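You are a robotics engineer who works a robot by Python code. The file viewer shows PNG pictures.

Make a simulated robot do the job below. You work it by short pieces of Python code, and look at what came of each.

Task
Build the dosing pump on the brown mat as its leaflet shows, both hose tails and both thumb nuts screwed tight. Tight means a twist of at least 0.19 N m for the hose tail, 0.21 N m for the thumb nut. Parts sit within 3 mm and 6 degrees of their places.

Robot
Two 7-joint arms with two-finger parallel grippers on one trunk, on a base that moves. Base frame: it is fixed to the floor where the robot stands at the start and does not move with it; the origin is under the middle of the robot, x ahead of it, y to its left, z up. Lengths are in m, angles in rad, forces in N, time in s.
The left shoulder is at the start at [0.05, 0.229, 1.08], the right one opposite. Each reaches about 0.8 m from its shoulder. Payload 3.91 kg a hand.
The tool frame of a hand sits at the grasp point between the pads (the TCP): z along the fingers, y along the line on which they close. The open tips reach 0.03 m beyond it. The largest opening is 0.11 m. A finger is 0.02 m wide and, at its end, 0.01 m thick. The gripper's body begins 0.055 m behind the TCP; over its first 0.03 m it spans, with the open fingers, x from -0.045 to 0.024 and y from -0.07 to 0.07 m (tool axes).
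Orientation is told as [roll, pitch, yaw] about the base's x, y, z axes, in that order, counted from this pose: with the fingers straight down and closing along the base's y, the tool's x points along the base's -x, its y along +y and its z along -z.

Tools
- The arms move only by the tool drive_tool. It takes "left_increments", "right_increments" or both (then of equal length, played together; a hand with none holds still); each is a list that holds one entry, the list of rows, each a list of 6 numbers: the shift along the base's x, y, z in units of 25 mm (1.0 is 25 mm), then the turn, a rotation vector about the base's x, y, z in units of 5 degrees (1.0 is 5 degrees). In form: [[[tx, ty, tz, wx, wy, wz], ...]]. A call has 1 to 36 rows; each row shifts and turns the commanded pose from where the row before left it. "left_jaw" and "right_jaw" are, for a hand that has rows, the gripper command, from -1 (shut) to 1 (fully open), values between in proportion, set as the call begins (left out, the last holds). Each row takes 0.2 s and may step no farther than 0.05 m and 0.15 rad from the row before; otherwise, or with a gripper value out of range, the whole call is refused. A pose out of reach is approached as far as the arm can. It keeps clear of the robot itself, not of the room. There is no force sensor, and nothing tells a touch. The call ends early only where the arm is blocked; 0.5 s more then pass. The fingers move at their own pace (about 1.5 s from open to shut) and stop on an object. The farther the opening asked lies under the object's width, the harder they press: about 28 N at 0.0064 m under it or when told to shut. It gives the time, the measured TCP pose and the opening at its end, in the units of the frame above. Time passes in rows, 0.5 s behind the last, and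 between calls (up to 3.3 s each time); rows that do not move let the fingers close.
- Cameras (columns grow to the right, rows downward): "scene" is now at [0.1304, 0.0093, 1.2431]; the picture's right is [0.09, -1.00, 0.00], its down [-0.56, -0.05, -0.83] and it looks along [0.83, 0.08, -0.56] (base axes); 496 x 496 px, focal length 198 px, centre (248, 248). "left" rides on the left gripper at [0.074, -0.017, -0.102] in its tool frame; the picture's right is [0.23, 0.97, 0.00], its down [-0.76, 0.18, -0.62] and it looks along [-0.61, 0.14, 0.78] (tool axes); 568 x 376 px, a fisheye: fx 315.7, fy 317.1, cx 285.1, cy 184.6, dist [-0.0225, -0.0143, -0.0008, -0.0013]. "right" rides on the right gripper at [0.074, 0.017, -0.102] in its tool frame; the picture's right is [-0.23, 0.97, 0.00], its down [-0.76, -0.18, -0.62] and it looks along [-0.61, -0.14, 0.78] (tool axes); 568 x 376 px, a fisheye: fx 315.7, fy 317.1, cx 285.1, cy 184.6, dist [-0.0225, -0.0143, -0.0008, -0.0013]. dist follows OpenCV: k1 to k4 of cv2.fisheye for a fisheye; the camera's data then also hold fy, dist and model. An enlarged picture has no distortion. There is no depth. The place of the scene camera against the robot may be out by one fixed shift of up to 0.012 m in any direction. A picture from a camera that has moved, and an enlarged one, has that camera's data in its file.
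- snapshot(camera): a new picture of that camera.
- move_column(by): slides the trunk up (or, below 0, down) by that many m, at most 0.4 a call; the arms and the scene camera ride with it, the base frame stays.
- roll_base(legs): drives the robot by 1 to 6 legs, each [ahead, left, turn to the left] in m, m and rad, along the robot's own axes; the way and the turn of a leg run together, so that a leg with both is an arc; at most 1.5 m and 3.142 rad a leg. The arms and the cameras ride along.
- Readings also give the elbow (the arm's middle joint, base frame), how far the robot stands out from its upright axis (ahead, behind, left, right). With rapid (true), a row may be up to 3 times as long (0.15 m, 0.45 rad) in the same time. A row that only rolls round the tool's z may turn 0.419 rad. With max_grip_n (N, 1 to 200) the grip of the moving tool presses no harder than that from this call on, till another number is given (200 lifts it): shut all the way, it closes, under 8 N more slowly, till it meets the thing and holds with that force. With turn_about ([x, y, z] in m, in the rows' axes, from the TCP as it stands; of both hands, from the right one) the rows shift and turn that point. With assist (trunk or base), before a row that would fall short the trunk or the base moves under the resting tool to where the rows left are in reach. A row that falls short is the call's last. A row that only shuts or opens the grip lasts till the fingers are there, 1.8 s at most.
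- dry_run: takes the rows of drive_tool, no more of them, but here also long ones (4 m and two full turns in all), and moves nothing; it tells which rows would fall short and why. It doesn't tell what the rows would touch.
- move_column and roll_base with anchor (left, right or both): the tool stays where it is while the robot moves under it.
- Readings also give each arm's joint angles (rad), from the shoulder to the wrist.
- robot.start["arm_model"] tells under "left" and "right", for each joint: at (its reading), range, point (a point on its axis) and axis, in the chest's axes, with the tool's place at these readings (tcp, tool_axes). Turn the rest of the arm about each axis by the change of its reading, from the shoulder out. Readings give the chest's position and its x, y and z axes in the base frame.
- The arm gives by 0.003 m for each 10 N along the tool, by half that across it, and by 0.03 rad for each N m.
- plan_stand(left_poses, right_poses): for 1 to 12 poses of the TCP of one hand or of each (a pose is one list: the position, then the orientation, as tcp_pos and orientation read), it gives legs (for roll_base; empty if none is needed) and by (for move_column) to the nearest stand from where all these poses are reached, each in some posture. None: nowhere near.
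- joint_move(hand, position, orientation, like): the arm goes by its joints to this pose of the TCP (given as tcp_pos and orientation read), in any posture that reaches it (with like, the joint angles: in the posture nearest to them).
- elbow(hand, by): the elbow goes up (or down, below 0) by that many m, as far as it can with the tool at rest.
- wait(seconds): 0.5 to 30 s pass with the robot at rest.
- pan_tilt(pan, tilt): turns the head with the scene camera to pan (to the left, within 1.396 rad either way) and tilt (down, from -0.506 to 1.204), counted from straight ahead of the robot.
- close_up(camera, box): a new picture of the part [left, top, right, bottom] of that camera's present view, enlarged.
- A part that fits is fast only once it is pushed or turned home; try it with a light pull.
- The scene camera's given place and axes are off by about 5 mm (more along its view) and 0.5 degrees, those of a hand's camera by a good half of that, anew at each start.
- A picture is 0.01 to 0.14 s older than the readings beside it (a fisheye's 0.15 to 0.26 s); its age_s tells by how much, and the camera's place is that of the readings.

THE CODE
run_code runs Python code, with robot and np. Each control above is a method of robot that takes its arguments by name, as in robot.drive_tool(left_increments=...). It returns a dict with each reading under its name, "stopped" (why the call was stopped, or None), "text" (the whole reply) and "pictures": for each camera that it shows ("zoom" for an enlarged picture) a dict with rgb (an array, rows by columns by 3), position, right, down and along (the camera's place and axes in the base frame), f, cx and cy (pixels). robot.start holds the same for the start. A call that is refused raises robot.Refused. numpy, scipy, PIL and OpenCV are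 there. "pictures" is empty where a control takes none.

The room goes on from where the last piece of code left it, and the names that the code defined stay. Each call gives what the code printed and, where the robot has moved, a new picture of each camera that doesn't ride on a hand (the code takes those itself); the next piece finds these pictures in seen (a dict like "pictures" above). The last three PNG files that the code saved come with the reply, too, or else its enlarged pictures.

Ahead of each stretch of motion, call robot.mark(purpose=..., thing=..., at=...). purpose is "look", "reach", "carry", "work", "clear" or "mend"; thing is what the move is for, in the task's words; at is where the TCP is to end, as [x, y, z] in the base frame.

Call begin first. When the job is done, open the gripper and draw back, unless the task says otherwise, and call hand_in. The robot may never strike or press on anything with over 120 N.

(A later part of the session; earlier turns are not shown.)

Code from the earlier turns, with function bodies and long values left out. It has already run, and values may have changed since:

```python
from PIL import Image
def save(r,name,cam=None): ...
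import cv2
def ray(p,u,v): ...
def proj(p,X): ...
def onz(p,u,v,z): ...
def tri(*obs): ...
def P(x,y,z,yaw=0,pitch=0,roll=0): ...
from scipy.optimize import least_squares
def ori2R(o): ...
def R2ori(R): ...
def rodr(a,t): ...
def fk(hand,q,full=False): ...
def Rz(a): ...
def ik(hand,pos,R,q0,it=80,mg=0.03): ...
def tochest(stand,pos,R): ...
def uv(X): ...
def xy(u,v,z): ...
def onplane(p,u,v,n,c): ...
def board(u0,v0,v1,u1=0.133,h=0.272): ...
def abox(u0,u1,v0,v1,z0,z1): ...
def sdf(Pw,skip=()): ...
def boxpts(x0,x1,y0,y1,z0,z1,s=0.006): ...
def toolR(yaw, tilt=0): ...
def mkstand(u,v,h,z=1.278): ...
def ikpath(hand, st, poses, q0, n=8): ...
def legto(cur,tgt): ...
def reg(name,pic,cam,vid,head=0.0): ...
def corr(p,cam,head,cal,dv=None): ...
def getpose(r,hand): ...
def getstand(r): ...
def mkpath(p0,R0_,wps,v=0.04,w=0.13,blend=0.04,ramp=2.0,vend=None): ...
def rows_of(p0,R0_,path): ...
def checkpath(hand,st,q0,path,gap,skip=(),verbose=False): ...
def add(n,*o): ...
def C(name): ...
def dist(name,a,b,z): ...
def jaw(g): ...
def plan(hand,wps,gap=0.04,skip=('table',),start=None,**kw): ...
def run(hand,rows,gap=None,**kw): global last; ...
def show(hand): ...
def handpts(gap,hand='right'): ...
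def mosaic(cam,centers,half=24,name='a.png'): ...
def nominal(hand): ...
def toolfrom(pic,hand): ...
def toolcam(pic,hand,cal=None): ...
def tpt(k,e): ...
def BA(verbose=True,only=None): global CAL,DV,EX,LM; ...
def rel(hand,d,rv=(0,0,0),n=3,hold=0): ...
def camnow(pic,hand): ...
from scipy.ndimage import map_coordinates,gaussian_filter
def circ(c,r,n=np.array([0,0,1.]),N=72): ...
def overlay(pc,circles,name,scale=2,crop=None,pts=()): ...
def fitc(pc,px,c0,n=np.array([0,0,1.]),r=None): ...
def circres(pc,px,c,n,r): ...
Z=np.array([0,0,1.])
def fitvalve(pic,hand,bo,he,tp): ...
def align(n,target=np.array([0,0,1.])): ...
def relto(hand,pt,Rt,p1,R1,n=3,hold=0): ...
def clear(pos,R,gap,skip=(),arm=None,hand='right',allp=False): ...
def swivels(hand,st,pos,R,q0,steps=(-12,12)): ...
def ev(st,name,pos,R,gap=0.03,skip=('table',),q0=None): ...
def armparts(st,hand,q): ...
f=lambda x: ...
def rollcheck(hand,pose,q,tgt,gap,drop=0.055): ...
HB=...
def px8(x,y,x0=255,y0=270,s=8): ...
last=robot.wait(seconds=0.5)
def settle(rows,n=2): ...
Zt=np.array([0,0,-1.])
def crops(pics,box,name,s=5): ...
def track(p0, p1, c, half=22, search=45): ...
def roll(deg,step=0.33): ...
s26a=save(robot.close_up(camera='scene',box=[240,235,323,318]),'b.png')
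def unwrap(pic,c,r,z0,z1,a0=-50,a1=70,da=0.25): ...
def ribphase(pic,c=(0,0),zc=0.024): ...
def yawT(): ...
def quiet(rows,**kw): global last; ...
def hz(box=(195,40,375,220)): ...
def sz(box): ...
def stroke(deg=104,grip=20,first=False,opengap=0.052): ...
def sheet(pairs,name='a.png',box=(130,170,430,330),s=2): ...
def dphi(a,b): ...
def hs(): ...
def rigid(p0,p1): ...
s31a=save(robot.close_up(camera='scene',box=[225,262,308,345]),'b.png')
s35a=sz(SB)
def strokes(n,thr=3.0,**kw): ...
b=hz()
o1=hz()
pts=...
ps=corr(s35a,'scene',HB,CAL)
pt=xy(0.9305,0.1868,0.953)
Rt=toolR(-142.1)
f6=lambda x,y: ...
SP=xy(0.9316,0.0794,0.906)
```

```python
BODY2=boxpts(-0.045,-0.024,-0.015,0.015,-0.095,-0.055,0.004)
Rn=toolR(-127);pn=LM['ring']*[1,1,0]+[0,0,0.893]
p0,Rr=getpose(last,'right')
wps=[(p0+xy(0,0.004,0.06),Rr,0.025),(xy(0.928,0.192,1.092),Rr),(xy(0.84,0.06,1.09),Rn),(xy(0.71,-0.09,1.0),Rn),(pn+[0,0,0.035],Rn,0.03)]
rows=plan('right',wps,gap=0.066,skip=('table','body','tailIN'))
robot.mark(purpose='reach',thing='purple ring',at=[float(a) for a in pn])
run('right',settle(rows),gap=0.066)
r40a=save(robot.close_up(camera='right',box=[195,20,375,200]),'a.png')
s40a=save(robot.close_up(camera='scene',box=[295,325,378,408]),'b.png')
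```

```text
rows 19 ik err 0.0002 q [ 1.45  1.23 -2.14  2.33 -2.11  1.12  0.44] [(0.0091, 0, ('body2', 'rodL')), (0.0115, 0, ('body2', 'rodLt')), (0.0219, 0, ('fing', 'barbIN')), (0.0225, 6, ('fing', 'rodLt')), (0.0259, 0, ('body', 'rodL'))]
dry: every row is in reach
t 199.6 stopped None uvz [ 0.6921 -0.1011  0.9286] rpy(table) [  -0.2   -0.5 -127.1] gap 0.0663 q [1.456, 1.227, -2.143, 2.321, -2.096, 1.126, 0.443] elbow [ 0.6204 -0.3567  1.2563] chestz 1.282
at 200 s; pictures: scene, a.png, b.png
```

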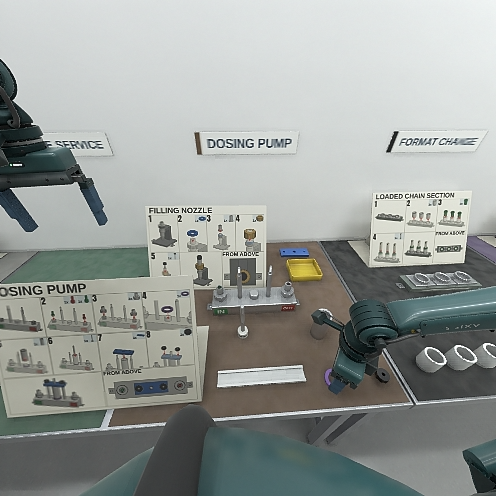

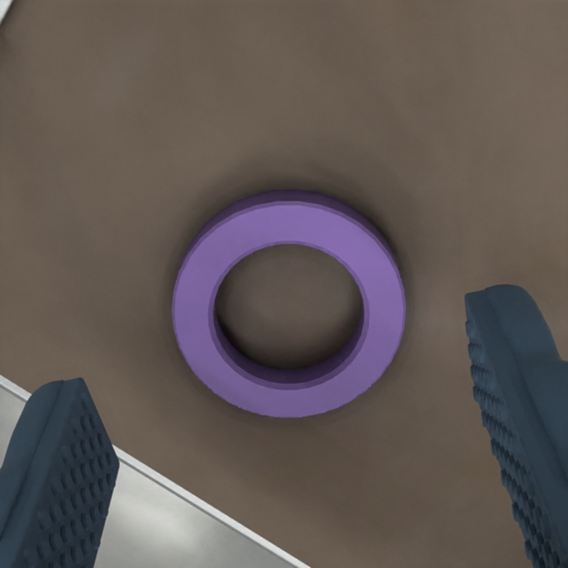

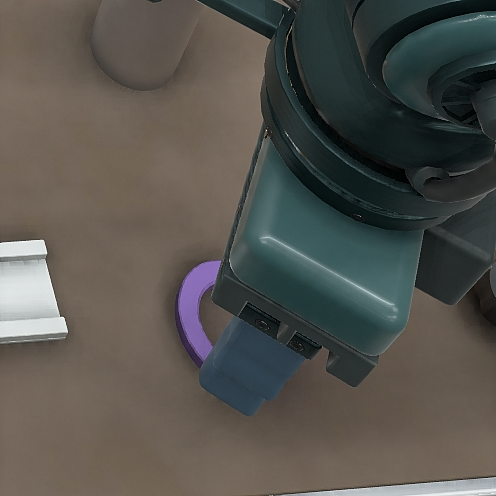

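```python
pc=camnow(r40a,'right');pt,Rt=toolfrom(r40a,'right');print(uv(pt),Rt[:,2])
ro=[(174,315),(190,262),(230,218),(289,203),(345,218),(388,258),(404,312),(385,372),(345,404),(289,417),(232,404),(192,372)]
ri=[(210,315),(230,265),(289,241),(348,265),(369,315),(345,368),(289,389),(232,368)]
for z in (0.8675,0.8695):
    a=fitc(pc,ro,LM['ring']*[1,1,0]+[0,0,z]);b=fitc(pc,ri,LM['ring']*[1,1,0]+[0,0,z]);print(uv(a[0]),a[1:],b[1:],Rt.T@(a[0]-pt))
    s=least_squares(lambda x:circres(pc,[(225,210),(255,195),(289,189),(325,194),(355,210)],a[0]-Z*x[0],Z,a[1]+0.0003),[0.008]);print('thick',s.x,s.fun)
```

```text
[ 0.6917 -0.1007  0.9286] [-0.0064 -0.0046 -1.    ]
[ 0.6911 -0.103   0.8675] (np.float64(0.023830190735020775), 0.0005355942437847809) (np.float64(0.016561105772798977), 0.00017989911962023458) [-0.0018  0.0012  0.0611]
thick [0.0075] [-0.0003 -0.0001  0.0001  0.0002 -0.0001]
[ 0.6919 -0.1024  0.8695] (np.float64(0.023542897003670776), 0.0005291370610462365) (np.float64(0.016361447203476237), 0.0001777295235302484) [-0.0009  0.0014  0.0591]
thick [0.0074] [-0.0003 -0.0001  0.0001  0.0002 -0.0001]
at 200 s; pictures: none, as the robot has not moved
```

```python
p1=xy(0.6915,-0.1027,0.8933)
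run('right',relto('right',pt,Rt,p1,toolR(-127),n=4,hold=1))
run('right',[[0]*6],gap=0)
r41a=save(robot.close_up(camera='right',box=[195,40,375,220]),'a.png')
```

```text
t 200.7 stopped None uvz [ 0.6912 -0.1039  0.8923] rpy(table) [   0.1    0.1 -127.1] gap 0.0661 q [1.319, 1.189, -2.117, 2.243, -2.196, 1.056, 0.466] elbow [ 0.6323 -0.3533  1.2418] chestz 1.2836
t 201.8 stopped None uvz [ 0.6909 -0.1042  0.8924] rpy(table) [   0.1    0.1 -127.1] gap 0.0463 q [1.319, 1.19, -2.117, 2.244, -2.196, 1.056, 0.464] elbow [ 0.6297 -0.3522  1.2402] chestz 1.2835
at 202 s; pictures: scene, a.png
```

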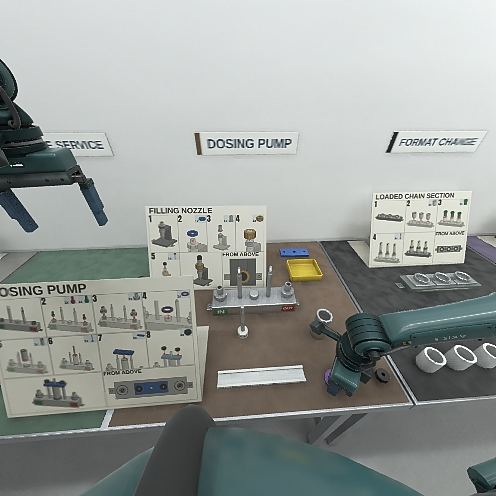

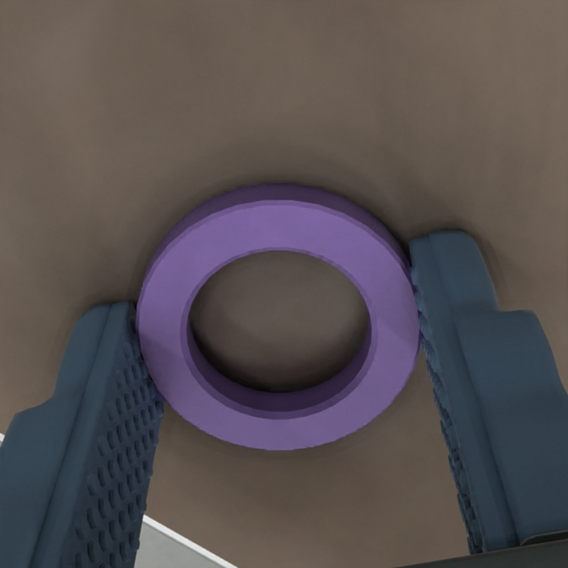

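```python
tc=toolcam(r41a,'right')
ro=[(141,330),(160,265),(210,218),(278,200),(345,217),(395,262),(418,325),(400,388),(345,434),(278,450),(210,433),(160,390)]
ri=[(181,335),(200,282),(235,257),(278,248),(330,262),(362,290),(379,335),(350,395),(278,419),(208,395)]
for z in(0.022,0.024,0.026): print(fitc(tc,ro,np.array([0,0,z])),fitc(tc,ri,np.array([0,0,z])))
rtop=fitc(tc,ro,np.array([0,0,0.024]))[0]
Rs=toolR(-127);ps_=SP*[1,1,0]+[0,0,0.99]-(Rs@rtop)*[1,1,0]
robot.mark(purpose='carry',thing='purple ring onto the spigot',at=[float(a) for a in ps_-[0,0,0.052]])
p0,Rr=getpose(last,'right')
wps=[(p0+[0,0,0.06],Rr,0.03),(xy(0.76,-0.04,1.04),Rs),(xy(0.87,0.05,1.09),Rs),(ps_+[0,0,0.095],Rs),(ps_,Rs,0.025)]
rows=plan('right',wps,gap=0.047,skip=('table','body'))
path=mkpath(p0,Rr,wps);print([round(float(min(d[0] for d in sdf(np.array([p-[0,0,0.028]]),('table','body')).values())-0.024),3) for p,R in path])
```

```text
(array([0.0021, 0.0002, 0.022 ]), np.float64(0.02305948608284004), 0.0005837190702405112) (array([0.0016, 0.0001, 0.022 ]), np.float64(0.016309732015570524), 0.00023666337100700097)
(array([ 0.0009, -0.0001,  0.024 ]), np.float64(0.023421451242020552), 0.0005928815761368084) (array([ 0.0005, -0.0002,  0.024 ]), np.float64(0.016565746411917208), 0.0002403798836564837)
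(array([-0.0003, -0.0003,  0.026 ]), np.float64(0.023783416401238076), 0.0006020440751774124) (array([-0.0007, -0.0005,  0.026 ]), np.float64(0.01682176005770095), 0.00024409153490302649)
rows 17 ik err 0.0001 q [ 1.51  0.43 -1.82  1.33 -1.56  1.3   0.12] [(0.0095, 16, ('body', 'rodRt')), (0.0109, 16, ('body2', 'rodRt')), (0.0111, 16, ('body', 'rodLt')), (0.0149, 11, ('fing', 'rodRt')), (0.0179, 15, ('fing', 'rodR'))]
dry: every row is in reach
[0.048, 0.051, 0.059, 0.062, 0.049, 0.051, 0.064, 0.084, 0.071, 0.044, 0.023, 0.016, 0.017, 0.014, 0.014, 0.014, 0.014]
at 202 s; pictures: scene
```

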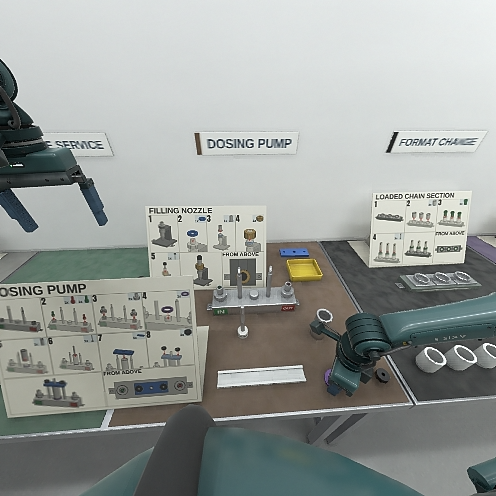

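```python
run('right',settle(rows))
r42a=save(robot.close_up(camera='right',box=[195,20,375,200]),'a.png')
SC=[212,232,295,315];s42a=save(robot.close_up(camera='scene',box=SC),'b.png')
```

```text
t 205.8 stopped None uvz [0.9326 0.0785 0.9895] rpy(table) [   0.1    0.1 -127.1] gap 0.0463 q [1.515, 0.428, -1.815, 1.326, -1.555, 1.297, 0.119] elbow [ 0.7684 -0.1584  1.2615] chestz 1.2813
at 206 s; pictures: scene, a.png, b.png
```

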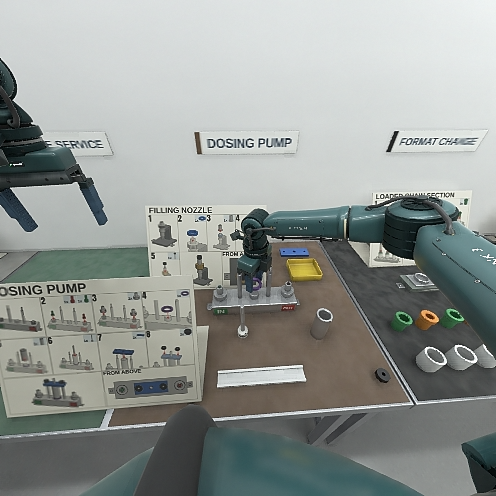

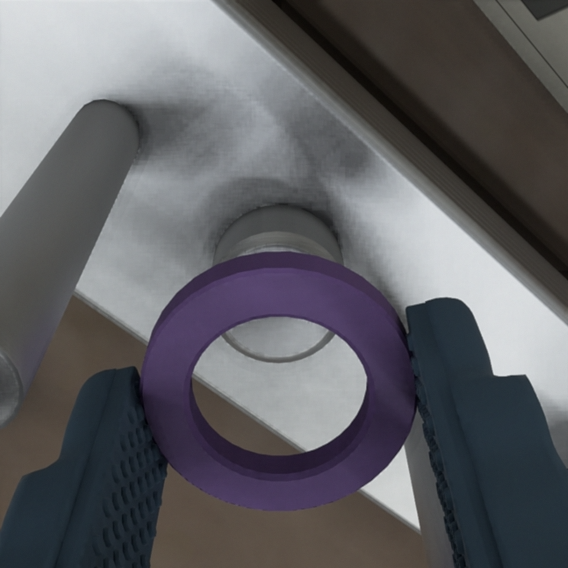

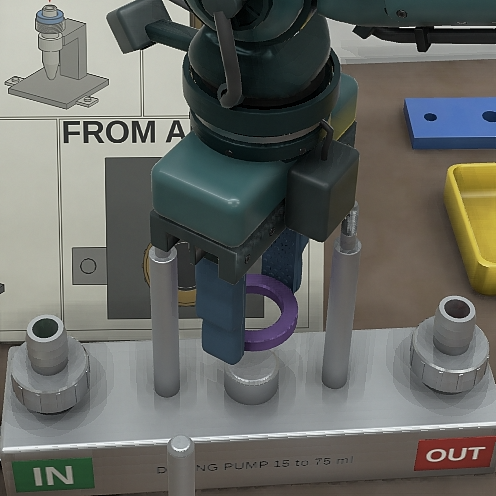

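```python
tc=toolcam(r42a,'right');pt,Rt=toolfrom(r42a,'right');print(uv(pt))
ro=[(143,392),(162,330),(212,284),(278,268),(345,284),(395,330),(414,385),(398,448),(345,494),(278,510),(212,495),(163,453)]
def fittilt(tc,px,c0,r):
    def g(x):
        n=np.array([np.sin(x[3]),0,-np.cos(x[3])]);return circres(tc,px,x[:3],n,r)
    s=least_squares(g,[*c0,0]);return s.x[:3],np.degrees(s.x[3]),np.abs(s.fun).max()
print('now',fittilt(tc,ro,rtop,0.0235))
print('at pick',fittilt(toolcam(r41a,'right'),[(141,330),(160,265),(210,218),(278,200),(345,217),(395,262),(418,325),(400,388),(345,434),(278,450),(210,433),(160,390)],rtop,0.0235))
base=[(215,262),(228,228),(255,209),(280,204),(305,208),(330,226),(343,255)];far=[(225,340),(245,356),(275,362),(305,357),(333,337)]
for z in(0.082,0.084,0.086):
    a=fitc(tc,base,np.array([0,0,z]));s=least_squares(lambda x:circres(tc,far,a[0]-[0,0,x[0]],Zt,a[1]),[0.014]);print(a,s.x,np.abs(s.fun).max())
ps=corr(s42a,'scene',HB,CAL);a=fitc(tc,base,np.array([0,0,0.0835]));sb=pt+Rt@a[0];rc=pt+Rt@rtop
overlay(ps,[(sb,a[1]),(rc,0.0235),(rc-Z*0.0075,0.024)],'b.png',scale=6,crop=(185,255,315,415))
```

```text
[0.9306 0.0794 0.9912]
now (array([ 0.0004, -0.0004,  0.0256]), np.float64(2.078130946543949), np.float64(0.0002791751656106879))
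at pick (array([-0.0003, -0.0004,  0.0264]), np.float64(3.037881755546307), np.float64(0.0002968001090170487))
(array([ 0.001 , -0.0002,  0.082 ]), np.float64(0.014536125153788899), 0.00013542385322861707) [0.0167] 0.0004229963305605131
(array([ 0.0002, -0.0004,  0.084 ]), np.float64(0.014691249890956985), 0.00013686871824099452) [0.0169] 0.00042751053364577934
(array([-0.0006, -0.0006,  0.086 ]), np.float64(0.014846373942085078), 0.00013831394389882297) [0.0171] 0.0004320246320114393
at 206 s; pictures: b.png
```

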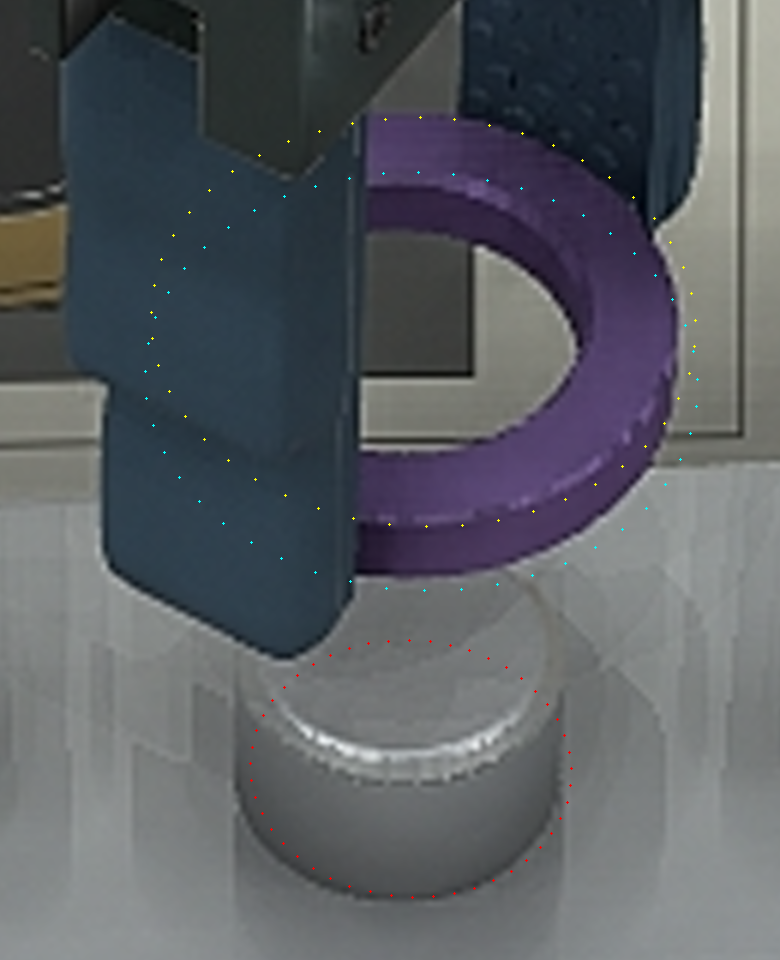

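```python
run('right',rel('right',Rt@np.array([0,0,0.033]),n=4,hold=2))
r43a=save(robot.close_up(camera='right',box=[195,40,375,220]),'a.png')
s43a=save(robot.close_up(camera='scene',box=SC),'b.png')
```

```text
t 207.1 stopped None uvz [0.9304 0.0778 0.9576] rpy(table) [   0.1    0.1 -127.1] gap 0.0463 q [1.457, 0.407, -1.833, 1.283, -1.587, 1.246, 0.108] elbow [ 0.7682 -0.157   1.2397] chestz 1.2813
at 207 s; pictures: scene, a.png, b.png
```

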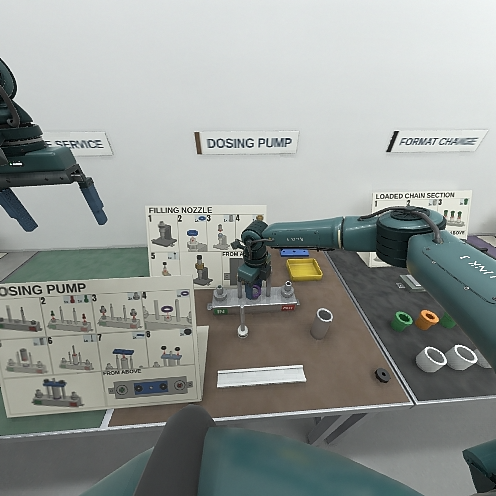

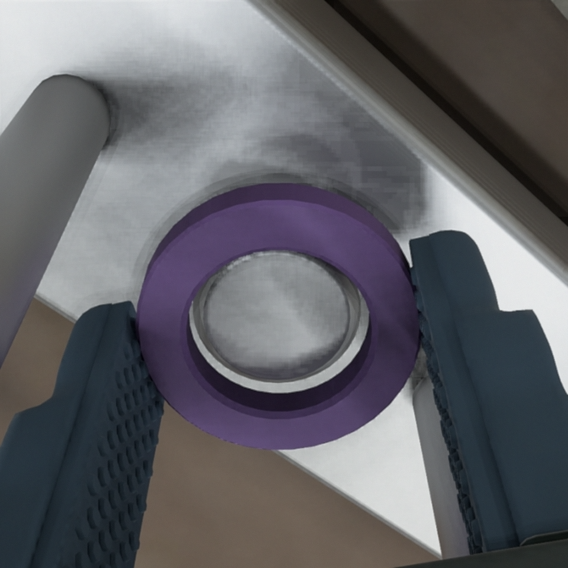

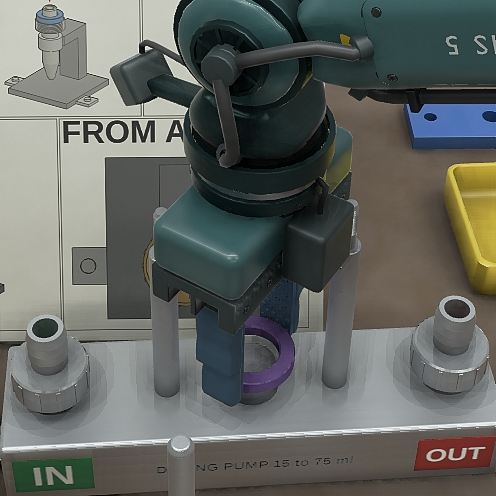

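```python
run('right',rel('right',Rt@np.array([0,-0.0003,0.018]),n=4,hold=1))
r44a=hz();s44a=sz(SC)
print('ring in hand',track(r43a,r44a,(278,225),45,15))
robot.mark(purpose='clear',thing='purple ring',at=[float(a) for a in SP+[0,0,0.18]])
run('right',[[0]*6],gap=0.058)
r45a=hz();s45a=sz(SC)
Image.fromarray(np.concatenate([r44a['rgb'],r45a['rgb']],1)).save('a.png');crops([s44a,s45a],(150,230,360,430),'b.png',s=3)
```

```text
t 208.2 stopped None uvz [0.9317 0.0779 0.9476] rpy(table) [   0.2    0.1 -127.1] gap 0.0464 q [1.435, 0.396, -1.836, 1.26, -1.597, 1.23, 0.099] elbow [ 0.7687 -0.1512  1.2367] chestz 1.2815
ring in hand (array([ 7.2309, -4.2408], dtype=float32), 0.744)
t 208.9 stopped None uvz [0.9307 0.0794 0.9399] rpy(table) [   0.2    0.1 -127.1] gap 0.0584 q [1.424, 0.393, -1.843, 1.255, -1.604, 1.216, 0.101] elbow [ 0.7673 -0.1541  1.2293] chestz 1.2813
at 209 s; pictures: scene, a.png, b.png
```

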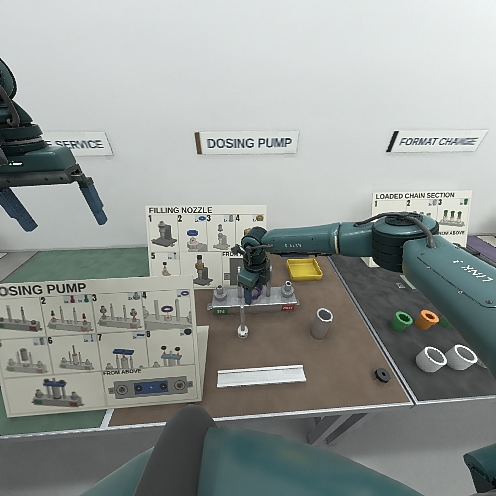

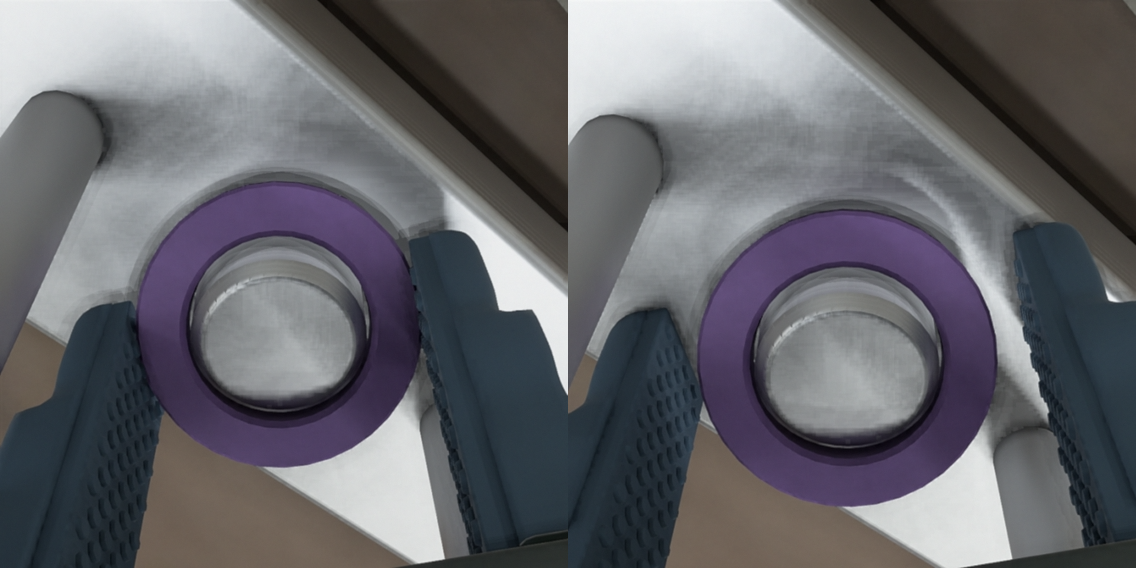

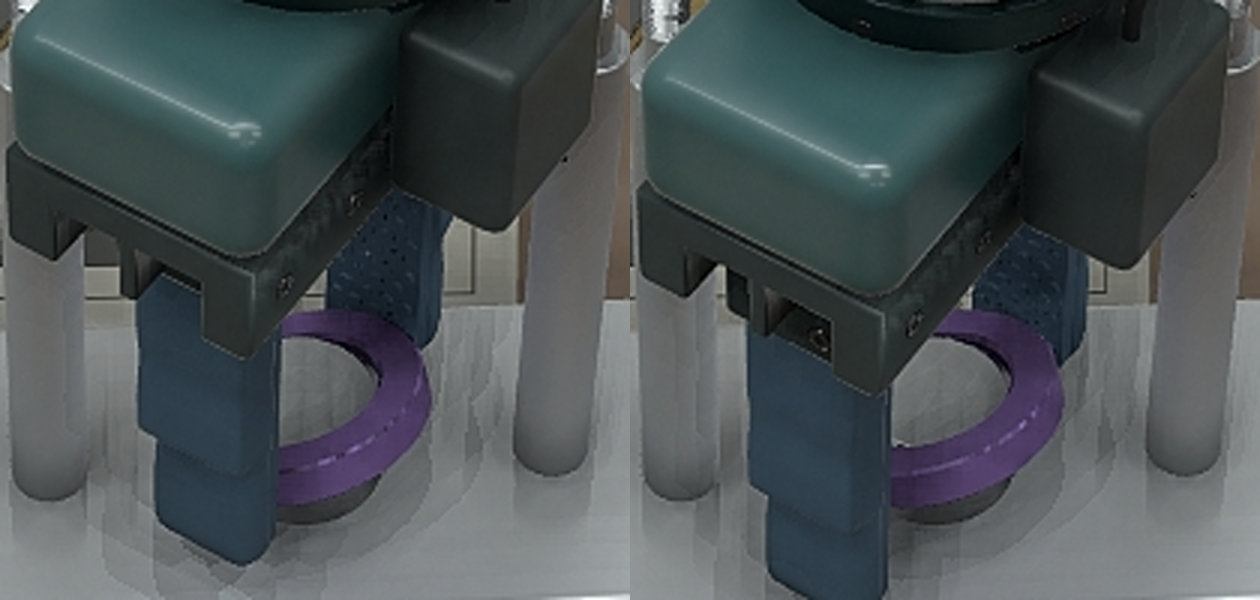

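```python
r46a=hz((225,90,335,200));save({'z':r46a},'a.png')
s46a=sz([232,270,282,320]);save({'z':s46a},'b.png')
crops([s45a],(190,300,320,430),'c.png',s=7)
```

```text
at 209 s; pictures: a.png, b.png, c.png
```

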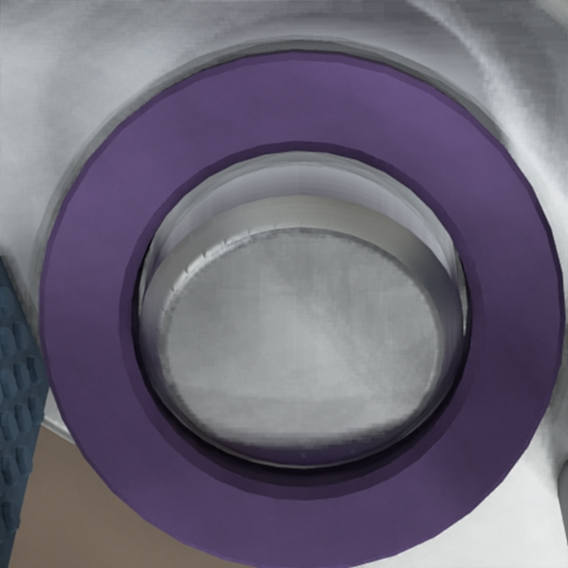

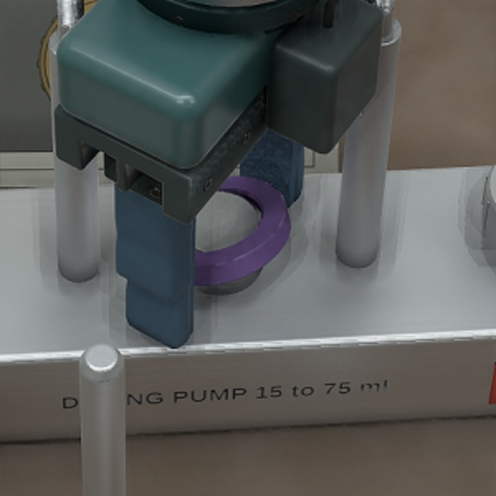

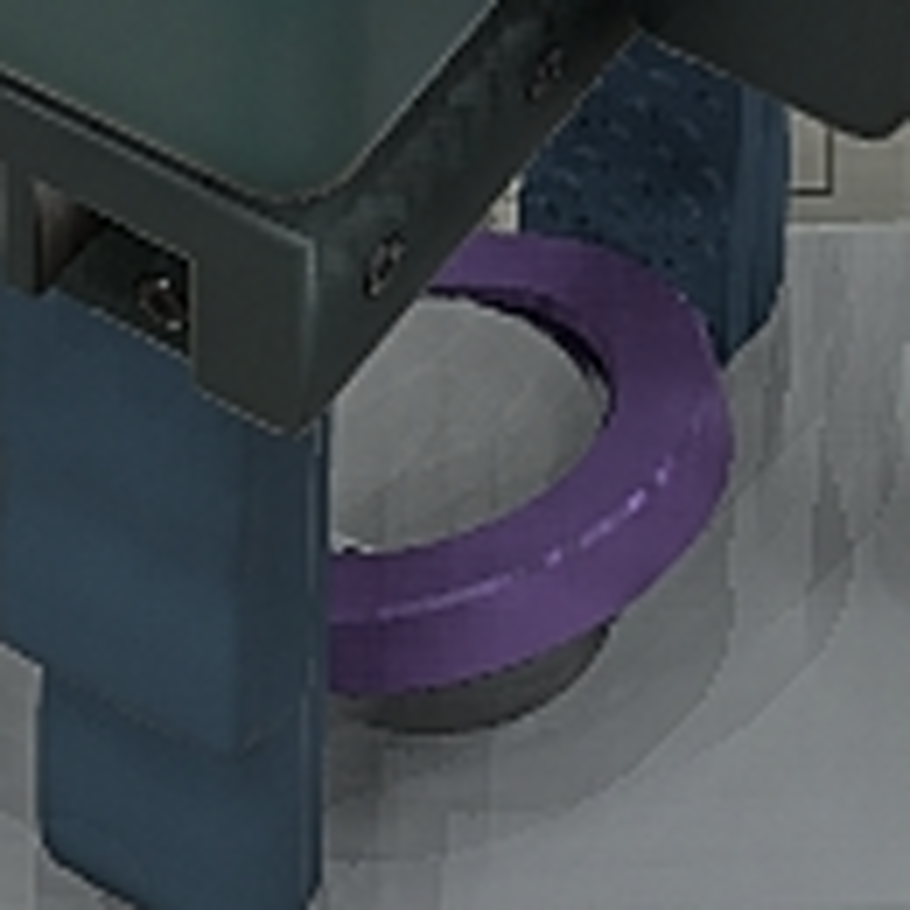

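```python
tc=toolcam(r46a,'right');pt,Rt=toolfrom(r46a,'right');print(uv(pt))
ro=[(42,310),(70,195),(150,103),(300,52),(440,95),(530,190),(562,310),(535,440),(450,535),(150,528),(65,425)]
ri=[(119,320),(150,215),(220,160),(300,140),(400,165),(465,240),(484,320),(450,430),(380,484),(300,500),(220,481),(145,415)]
def g(x):
    n=np.array([x[3],x[4],-1]);n=n/np.linalg.norm(n);return np.r_[circres(tc,ro,x[:3],n,0.0236),circres(tc,ri,x[:3],n,x[5])]
s=least_squares(g,[0,0,0.015,0.35,0,0.0166]);print('ring top',s.x,np.degrees(np.arctan(s.x[3:5])),np.abs(s.fun).max());rx=s.x
flat=[(160,335),(185,270),(240,236),(300,228),(370,243),(420,285),(441,340),(420,410),(190,410)]
cham=[(140,325),(170,245),(230,205),(300,195),(380,211),(440,262),(464,325),(430,420),(370,457),(300,467),(220,450),(160,395)]
for z in (0.015,0.017,0.019): print('spig',fitc(tc,flat,np.array([0,0,z])),fitc(tc,cham[:7],np.array([0,0,z+0.002])),fitc(tc,cham[7:],np.array([0,0,z+0.002])))
n=np.array([rx[3],rx[4],-1]);n/=np.linalg.norm(n);ex=np.array([1,0,0])-n*n[0];ex/=np.linalg.norm(ex)
for nm,r_,d_ in(('high inner bottom',-0.0159,0.0075),('high inner top',-0.0159,0),('low inner top',0.0159,0),('low outer bottom',0.024,0.0075),('high outer top',-0.0236,0)): print(nm,rx[:3]+ex*r_-n*d_)
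```

```text
[0.9302 0.0776 0.9391]
ring top [0.0018 0.0001 0.0139 0.5023 0.0696 0.0164] [26.6701  3.9834] 0.0002463534012121793
spig (array([-0.0015, -0.0007,  0.015 ]), np.float64(0.01289759569547757), 0.0003869504720383707) (array([-0.0016, -0.0008,  0.017 ]), np.float64(0.015097625970433714), 0.00019471200575071727) (array([-0.0016, -0.0004,  0.017 ]), np.float64(0.015361036088455826), 0.00016726797265897465)
spig (array([-0.0028, -0.001 ,  0.017 ]), np.float64(0.013111818807071763), 0.0003933774508729452) (array([-0.0029, -0.0011,  0.019 ]), np.float64(0.015344295186488388), 0.00019789333772281432) (array([-0.0028, -0.0007,  0.019 ]), np.float64(0.015612006985644508), 0.00017000099492539902)
spig (array([-0.0041, -0.0014,  0.019 ]), np.float64(0.013326041909053886), 0.0003998044104902426) (array([-0.0041, -0.0014,  0.021 ]), np.float64(0.015590962691493161), 0.00020107456665769546) (array([-0.0041, -0.001 ,  0.021 ]), np.float64(0.01586297797305574), 0.00017273381589972409)
high inner bottom [-0.0157  0.0001  0.0135]
high inner top [-0.0124  0.0006  0.0068]
low inner top [ 0.016  -0.0004  0.021 ]
low outer bottom [ 0.0199 -0.0011  0.0313]
high outer top [-0.0193  0.0008  0.0034]
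at 209 s; pictures: none, as the robot has not moved
```

```python
robot.mark(purpose='mend',thing='purple ring, caught askew on the spigot',at=[float(a) for a in SP+[0,0,0.033]])
Rw=toolR(-127)
run('right',rel('right',Rw@np.array([-0.002,0,-0.006]),n=2,hold=1))
r47a=hz((225,75,335,185))
quiet([[0.]*6],right_jaw=-1.0,max_grip_n=10);show('right');r48a=hz((225,75,335,185))
run('right',rel('right',[0,0,0.016],n=3,hold=2))
r49a=hz((225,75,335,185));s49a=sz(SC)
Image.fromarray(np.concatenate([r47a['rgb'],r48a['rgb']],1)).save('a.png');save({'z':r49a},'b.png');crops([s49a],(190,280,320,420),'c.png',s=6)
```

```text
t 209.9 stopped None uvz [0.9297 0.0774 0.9453] rpy(table) [   0.2    0.1 -127.1] gap 0.0584 q [1.436, 0.405, -1.84, 1.278, -1.602, 1.225, 0.108] elbow [ 0.7682 -0.1554  1.2386] chestz 1.2814
t 211.5 stopped None uvz [0.9297 0.0772 0.9457] rpy(table) [   0.1    0.1 -127.1] gap 0.0466 q [1.436, 0.407, -1.84, 1.276, -1.6, 1.227, 0.108] elbow [ 0.7677 -0.1546  1.2366] chestz 1.2814
t 212.8 stopped None uvz [0.9307 0.0769 0.9611] rpy(table) [   0.1    0.1 -127.1] gap 0.0467 q [1.463, 0.417, -1.827, 1.299, -1.588, 1.253, 0.113] elbow [ 0.7686 -0.1577  1.2437] chestz 1.2814
at 213 s; pictures: scene, a.png, b.png, c.png
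```

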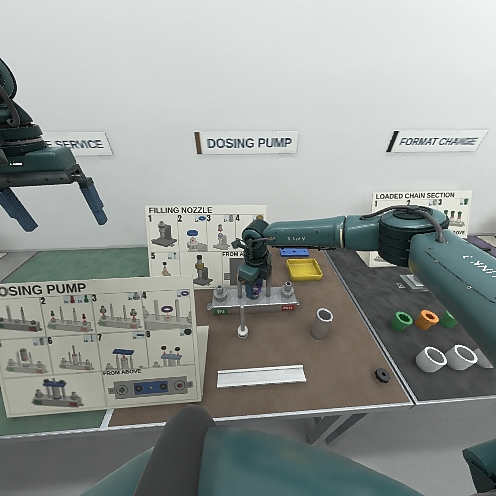

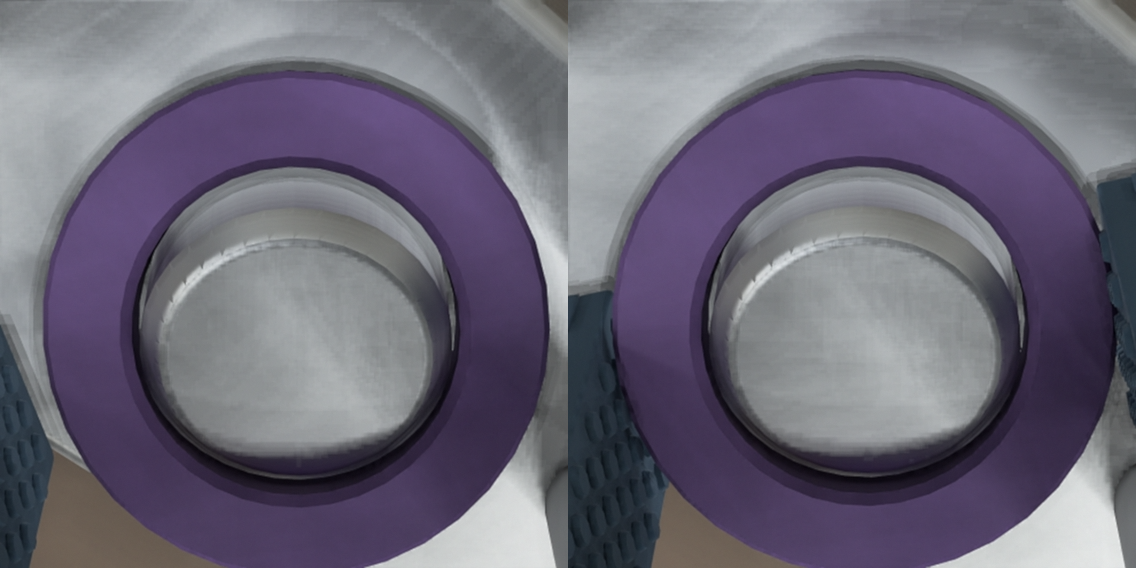

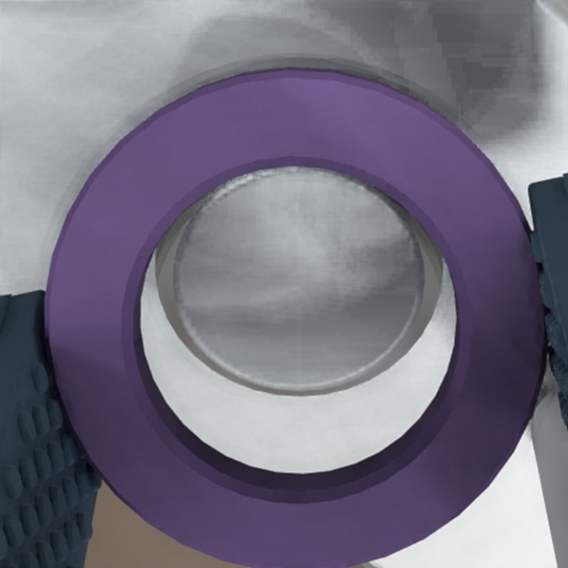

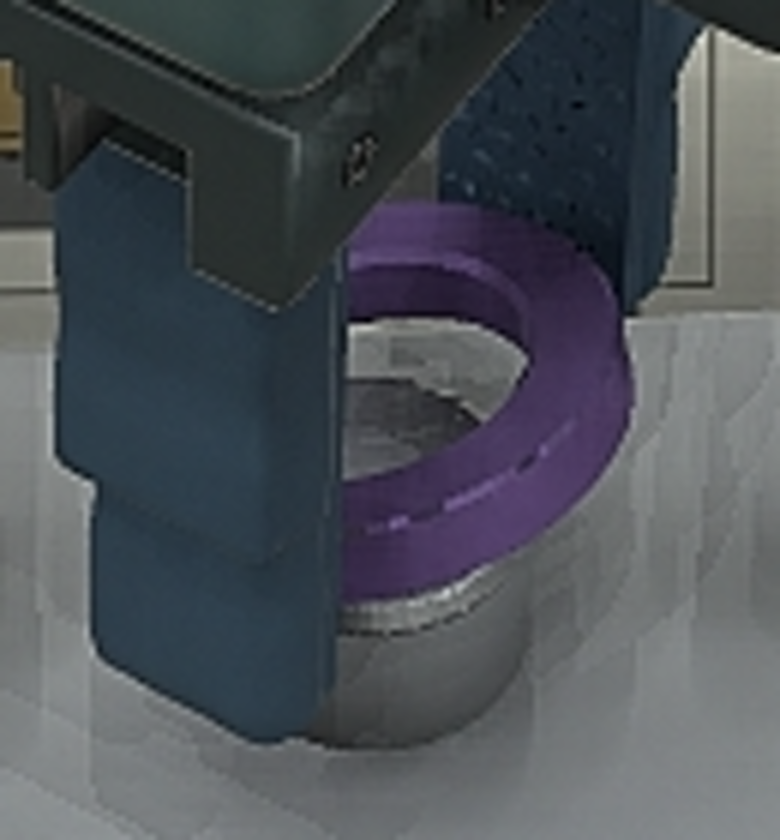

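```python
def edges(pc,c,r,n,angs,w=0.0009,sign=0,ref=np.array([1.,0,0]),chan=None):
    n=n/np.linalg.norm(n);a=ref-n*(ref@n);a/=np.linalg.norm(a);b=np.cross(n,a)
    im=pc['rgb'].astype(float);g=im.mean(2) if chan is None else chan(im);g=gaussian_filter(g,0.8);out=[]
    rs=np.linspace(r-w,r+w,41)
    for t in np.radians(angs):
        pr_=0
        for dt in(-0.015,0,0.015):
            d=a*np.cos(t+dt)+b*np.sin(t+dt);px=np.array([proj(pc,c+d*q) for q in rs]);pr_=pr_+map_coordinates(g,[px[:,1],px[:,0]],order=1,mode='nearest')
        dg=np.gradient(pr_);dg=np.abs(dg) if sign==0 else dg*sign;i=np.argmax(dg)
        if 0<i<40 and dg[i]>1.0:
            k=0.5*(dg[i-1]-dg[i+1])/(dg[i-1]-2*dg[i]+dg[i+1]-1e-9);d=a*np.cos(t)+b*np.sin(t);out.append(proj(pc,c+d*(rs[i]+k*(rs[1]-rs[0]))))
    return out
def marks(pc,pxs,name,scale=2):
    im=cv2.resize(pc['rgb'],None,fx=scale,fy=scale,interpolation=cv2.INTER_CUBIC);cols=[(255,0,0),(255,255,0),(0,255,255),(0,255,0)]
    for i,px in enumerate(pxs):
        for a in px: cv2.circle(im,(int(round((a[0]+.5)*scale-.5)),int(round((a[1]+.5)*scale-.5))),2,cols[i%4],-1)
    Image.fromarray(im).save(name)
t49=toolcam(r49a,'right');t48=toolcam(r48a,'right')
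c49=fitc(t49,[(156,270),(170,325),(220,375),(300,396),(370,376),(425,325),(441,270)],np.array([0,0,0.0415]));print(c49)
e49=edges(t49,c49[0],c49[1],Zt,range(85,280,8),w=0.0005,sign=1)
c48=fitc(t48,[(146,340),(175,262),(230,220),(295,207),(370,222),(425,268),(451,340),(420,425),(300,476),(180,425)],np.array([0,0,0.0255]));print(c48)
e48=edges(t48,c48[0],c48[1],Zt,range(-75,80,8),w=0.0005,sign=1)+edges(t48,c48[0],c48[1],Zt,range(130,235,8),w=0.0004,sign=-1)
def g(x): return np.r_[circres(t48,e48,x[:3],Zt,x[3]),circres(t49,e49,x[:3]+[0,0,0.016],Zt,x[3])]
s=least_squares(g,[0,0,0.0255,0.015],loss='soft_l1',f_scale=1e-4);print('spigot stereo',s.x,np.abs(s.fun).max())
for z in(0.0235,0.0255,0.0275):print(z,fitc(t48,e48,np.array([0,0,z])),fitc(t49,e49,np.array([0,0,z+0.016])))
ro=[(49,330),(75,215),(150,122),(295,77),(430,115),(515,205),(543,320),(520,440),(440,535),(150,532),(72,435)]
ri=[(122,335),(150,235),(220,175),(298,156),(385,176),(450,245),(473,330),(440,435),(375,486),(300,503),(220,484),(148,420)]
def g(x):
    n=np.array([x[3],x[4],-1]);n=n/np.linalg.norm(n);return np.r_[circres(t49,ro,x[:3],n,0.0236),circres(t49,ri,x[:3],n,x[5])]
s=least_squares(g,[0,0,0.02,0.35,0,0.0166]);print('ring top',s.x,np.degrees(np.arctan(s.x[3:5])),np.abs(s.fun).max());rx=s.x
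marks(t49,[e49,ro,ri],'a.png');marks(t48,[e48],'b.png')
```

```text
(array([ 0.0005, -0.0008,  0.0415]), np.float64(0.015087525072697701), 0.00020492477438607652)
(array([ 0.0007, -0.0005,  0.0255]), np.float64(0.014985950844417038), 0.00013563744253853455)
spigot stereo [-0.0014 -0.0012  0.0292  0.0156] 0.0003232754542356695
0.0235 (array([ 0.0019, -0.0004,  0.0235]), np.float64(0.014953353849800932), 0.0002213935177192948) (array([ 0.0015, -0.0004,  0.0395]), np.float64(0.01497670697267541), 0.0002984413625918784)
0.0255 (array([ 0.0008, -0.0007,  0.0255]), np.float64(0.015185345722095147), 0.00022482827659436704) (array([ 0.0005, -0.0007,  0.0415]), np.float64(0.01518340664331579), 0.00030256025551236507)
0.0275 (array([-0.0004, -0.001 ,  0.0275]), np.float64(0.01541733759632138), 0.00022826305896277328) (array([-0.0006, -0.0009,  0.0435]), np.float64(0.01539010630322985), 0.0003066791605028582)
ring top [0.0044 0.0004 0.0225 0.66   0.2104 0.0165] [33.426  11.8827] 0.0002852776561540482
at 213 s; pictures: a.png, b.png
```

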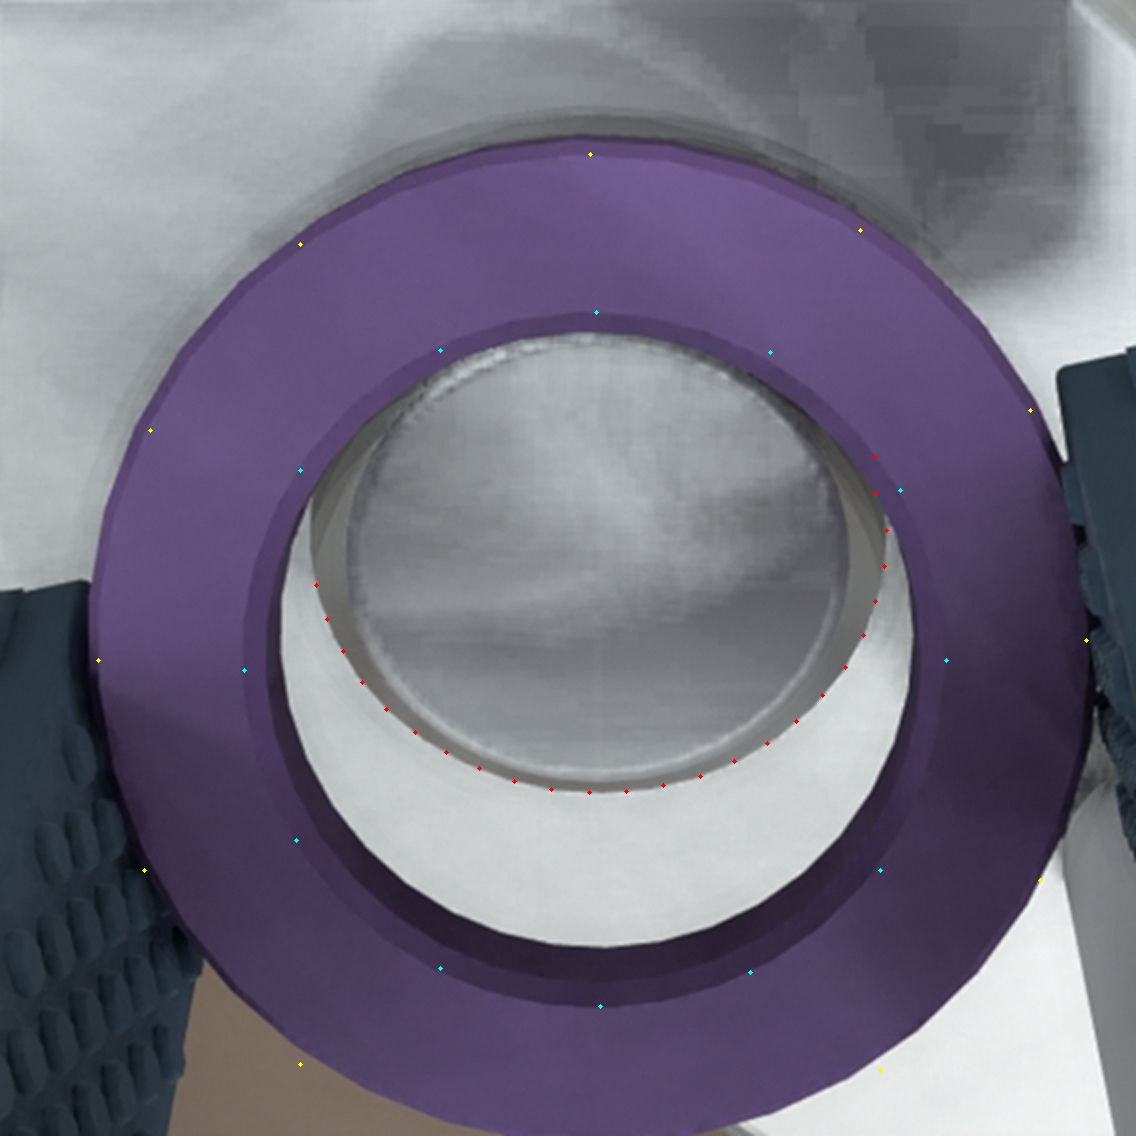

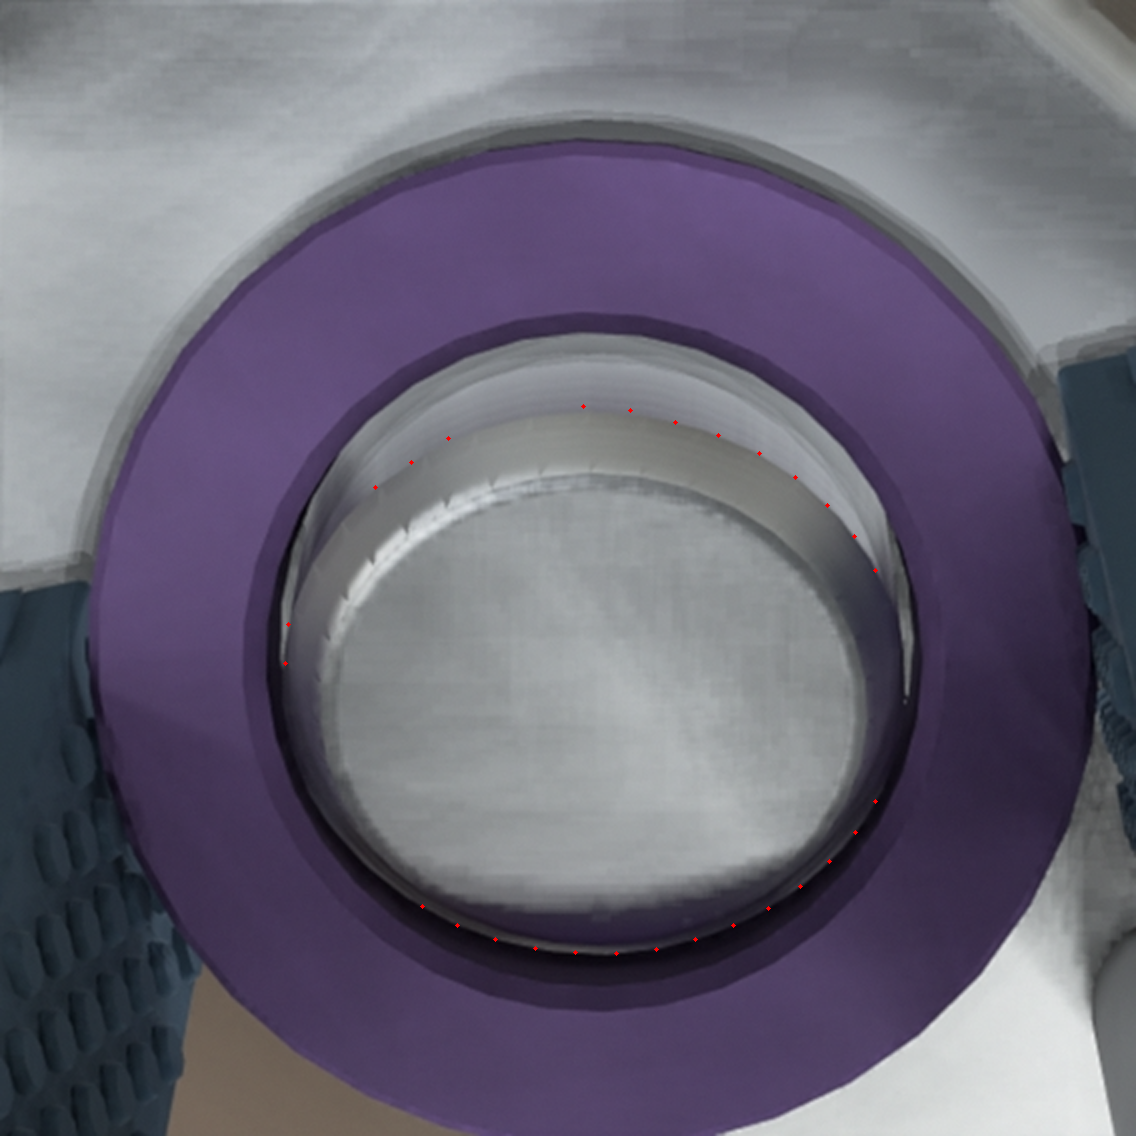

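```python
run('right',rel('right',Rw@np.array([-0.0021,-0.0005,0.001]),n=1)+rel('right',[0,0,-0.009],n=4,hold=2))
r50a=hz((225,75,335,185));s50a=sz(SC)
save({'z':r50a},'b.png');crops([s50a],(190,280,320,420),'c.png',s=6)
```

```text
t 214.5 stopped None uvz [0.929  0.0756 0.9514] rpy(table) [   0.1    0.3 -127. ] gap 0.0465 q [1.447, 0.419, -1.834, 1.3, -1.602, 1.234, 0.117] elbow [ 0.7655 -0.1581  1.2412] chestz 1.2812
at 215 s; pictures: scene, b.png, c.png
```

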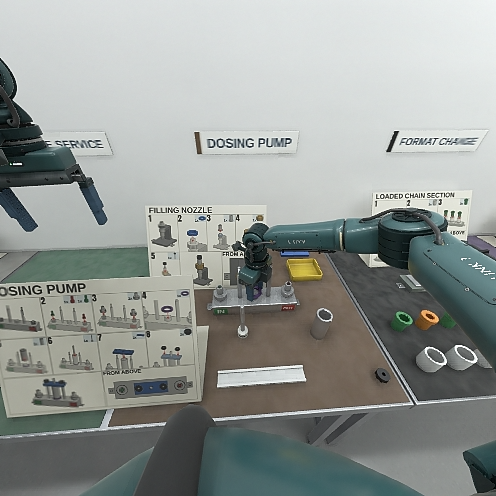

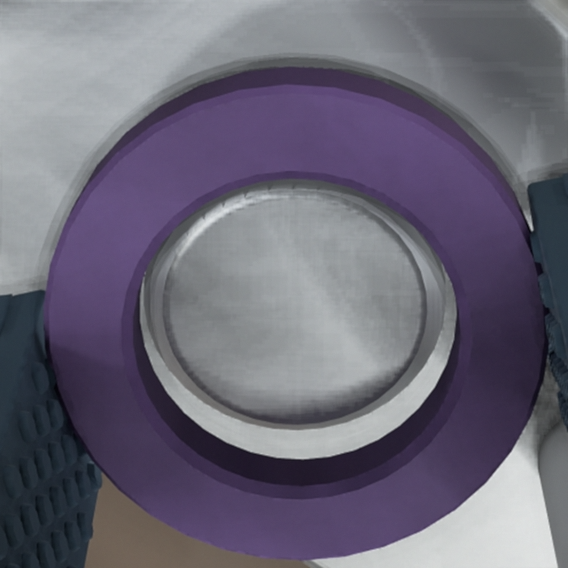

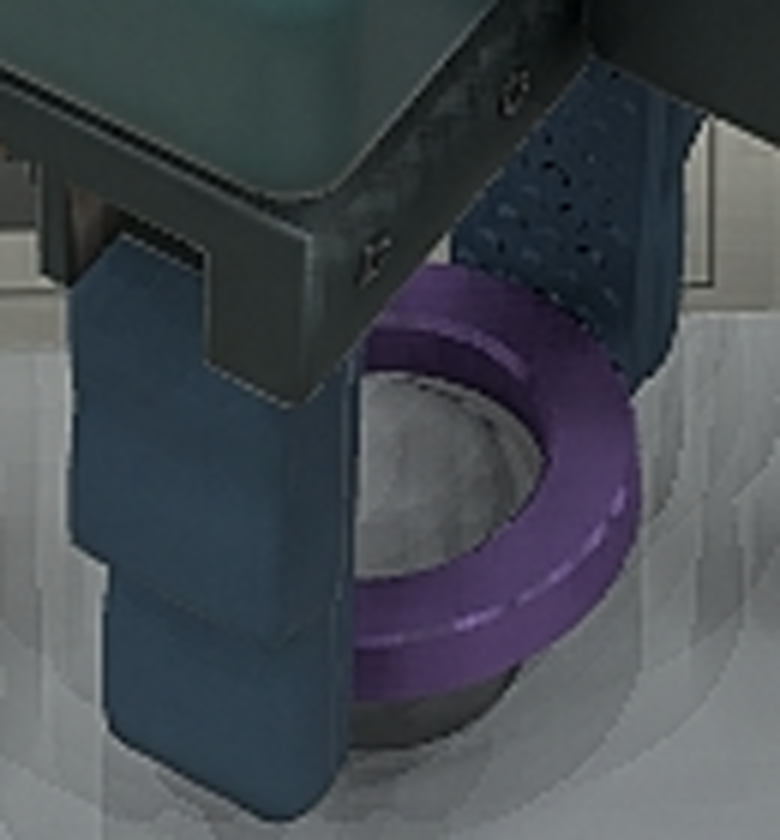

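```python
run('right',rel('right',[0,0,-0.006],n=3,hold=2))
r51a=hz((225,75,335,185));s51a=sz(SC)
save({'z':r51a},'b.png');crops([s51a],(190,280,320,420),'c.png',s=6)
```

```text
t 215.9 stopped None uvz [0.9288 0.0767 0.9453] rpy(table) [  -0.3   -0.1 -127.1] gap 0.0463 q [1.433, 0.41, -1.834, 1.279, -1.599, 1.229, 0.105] elbow [ 0.7674 -0.1571  1.2364] chestz 1.2812
at 216 s; pictures: scene, b.png, c.png
```

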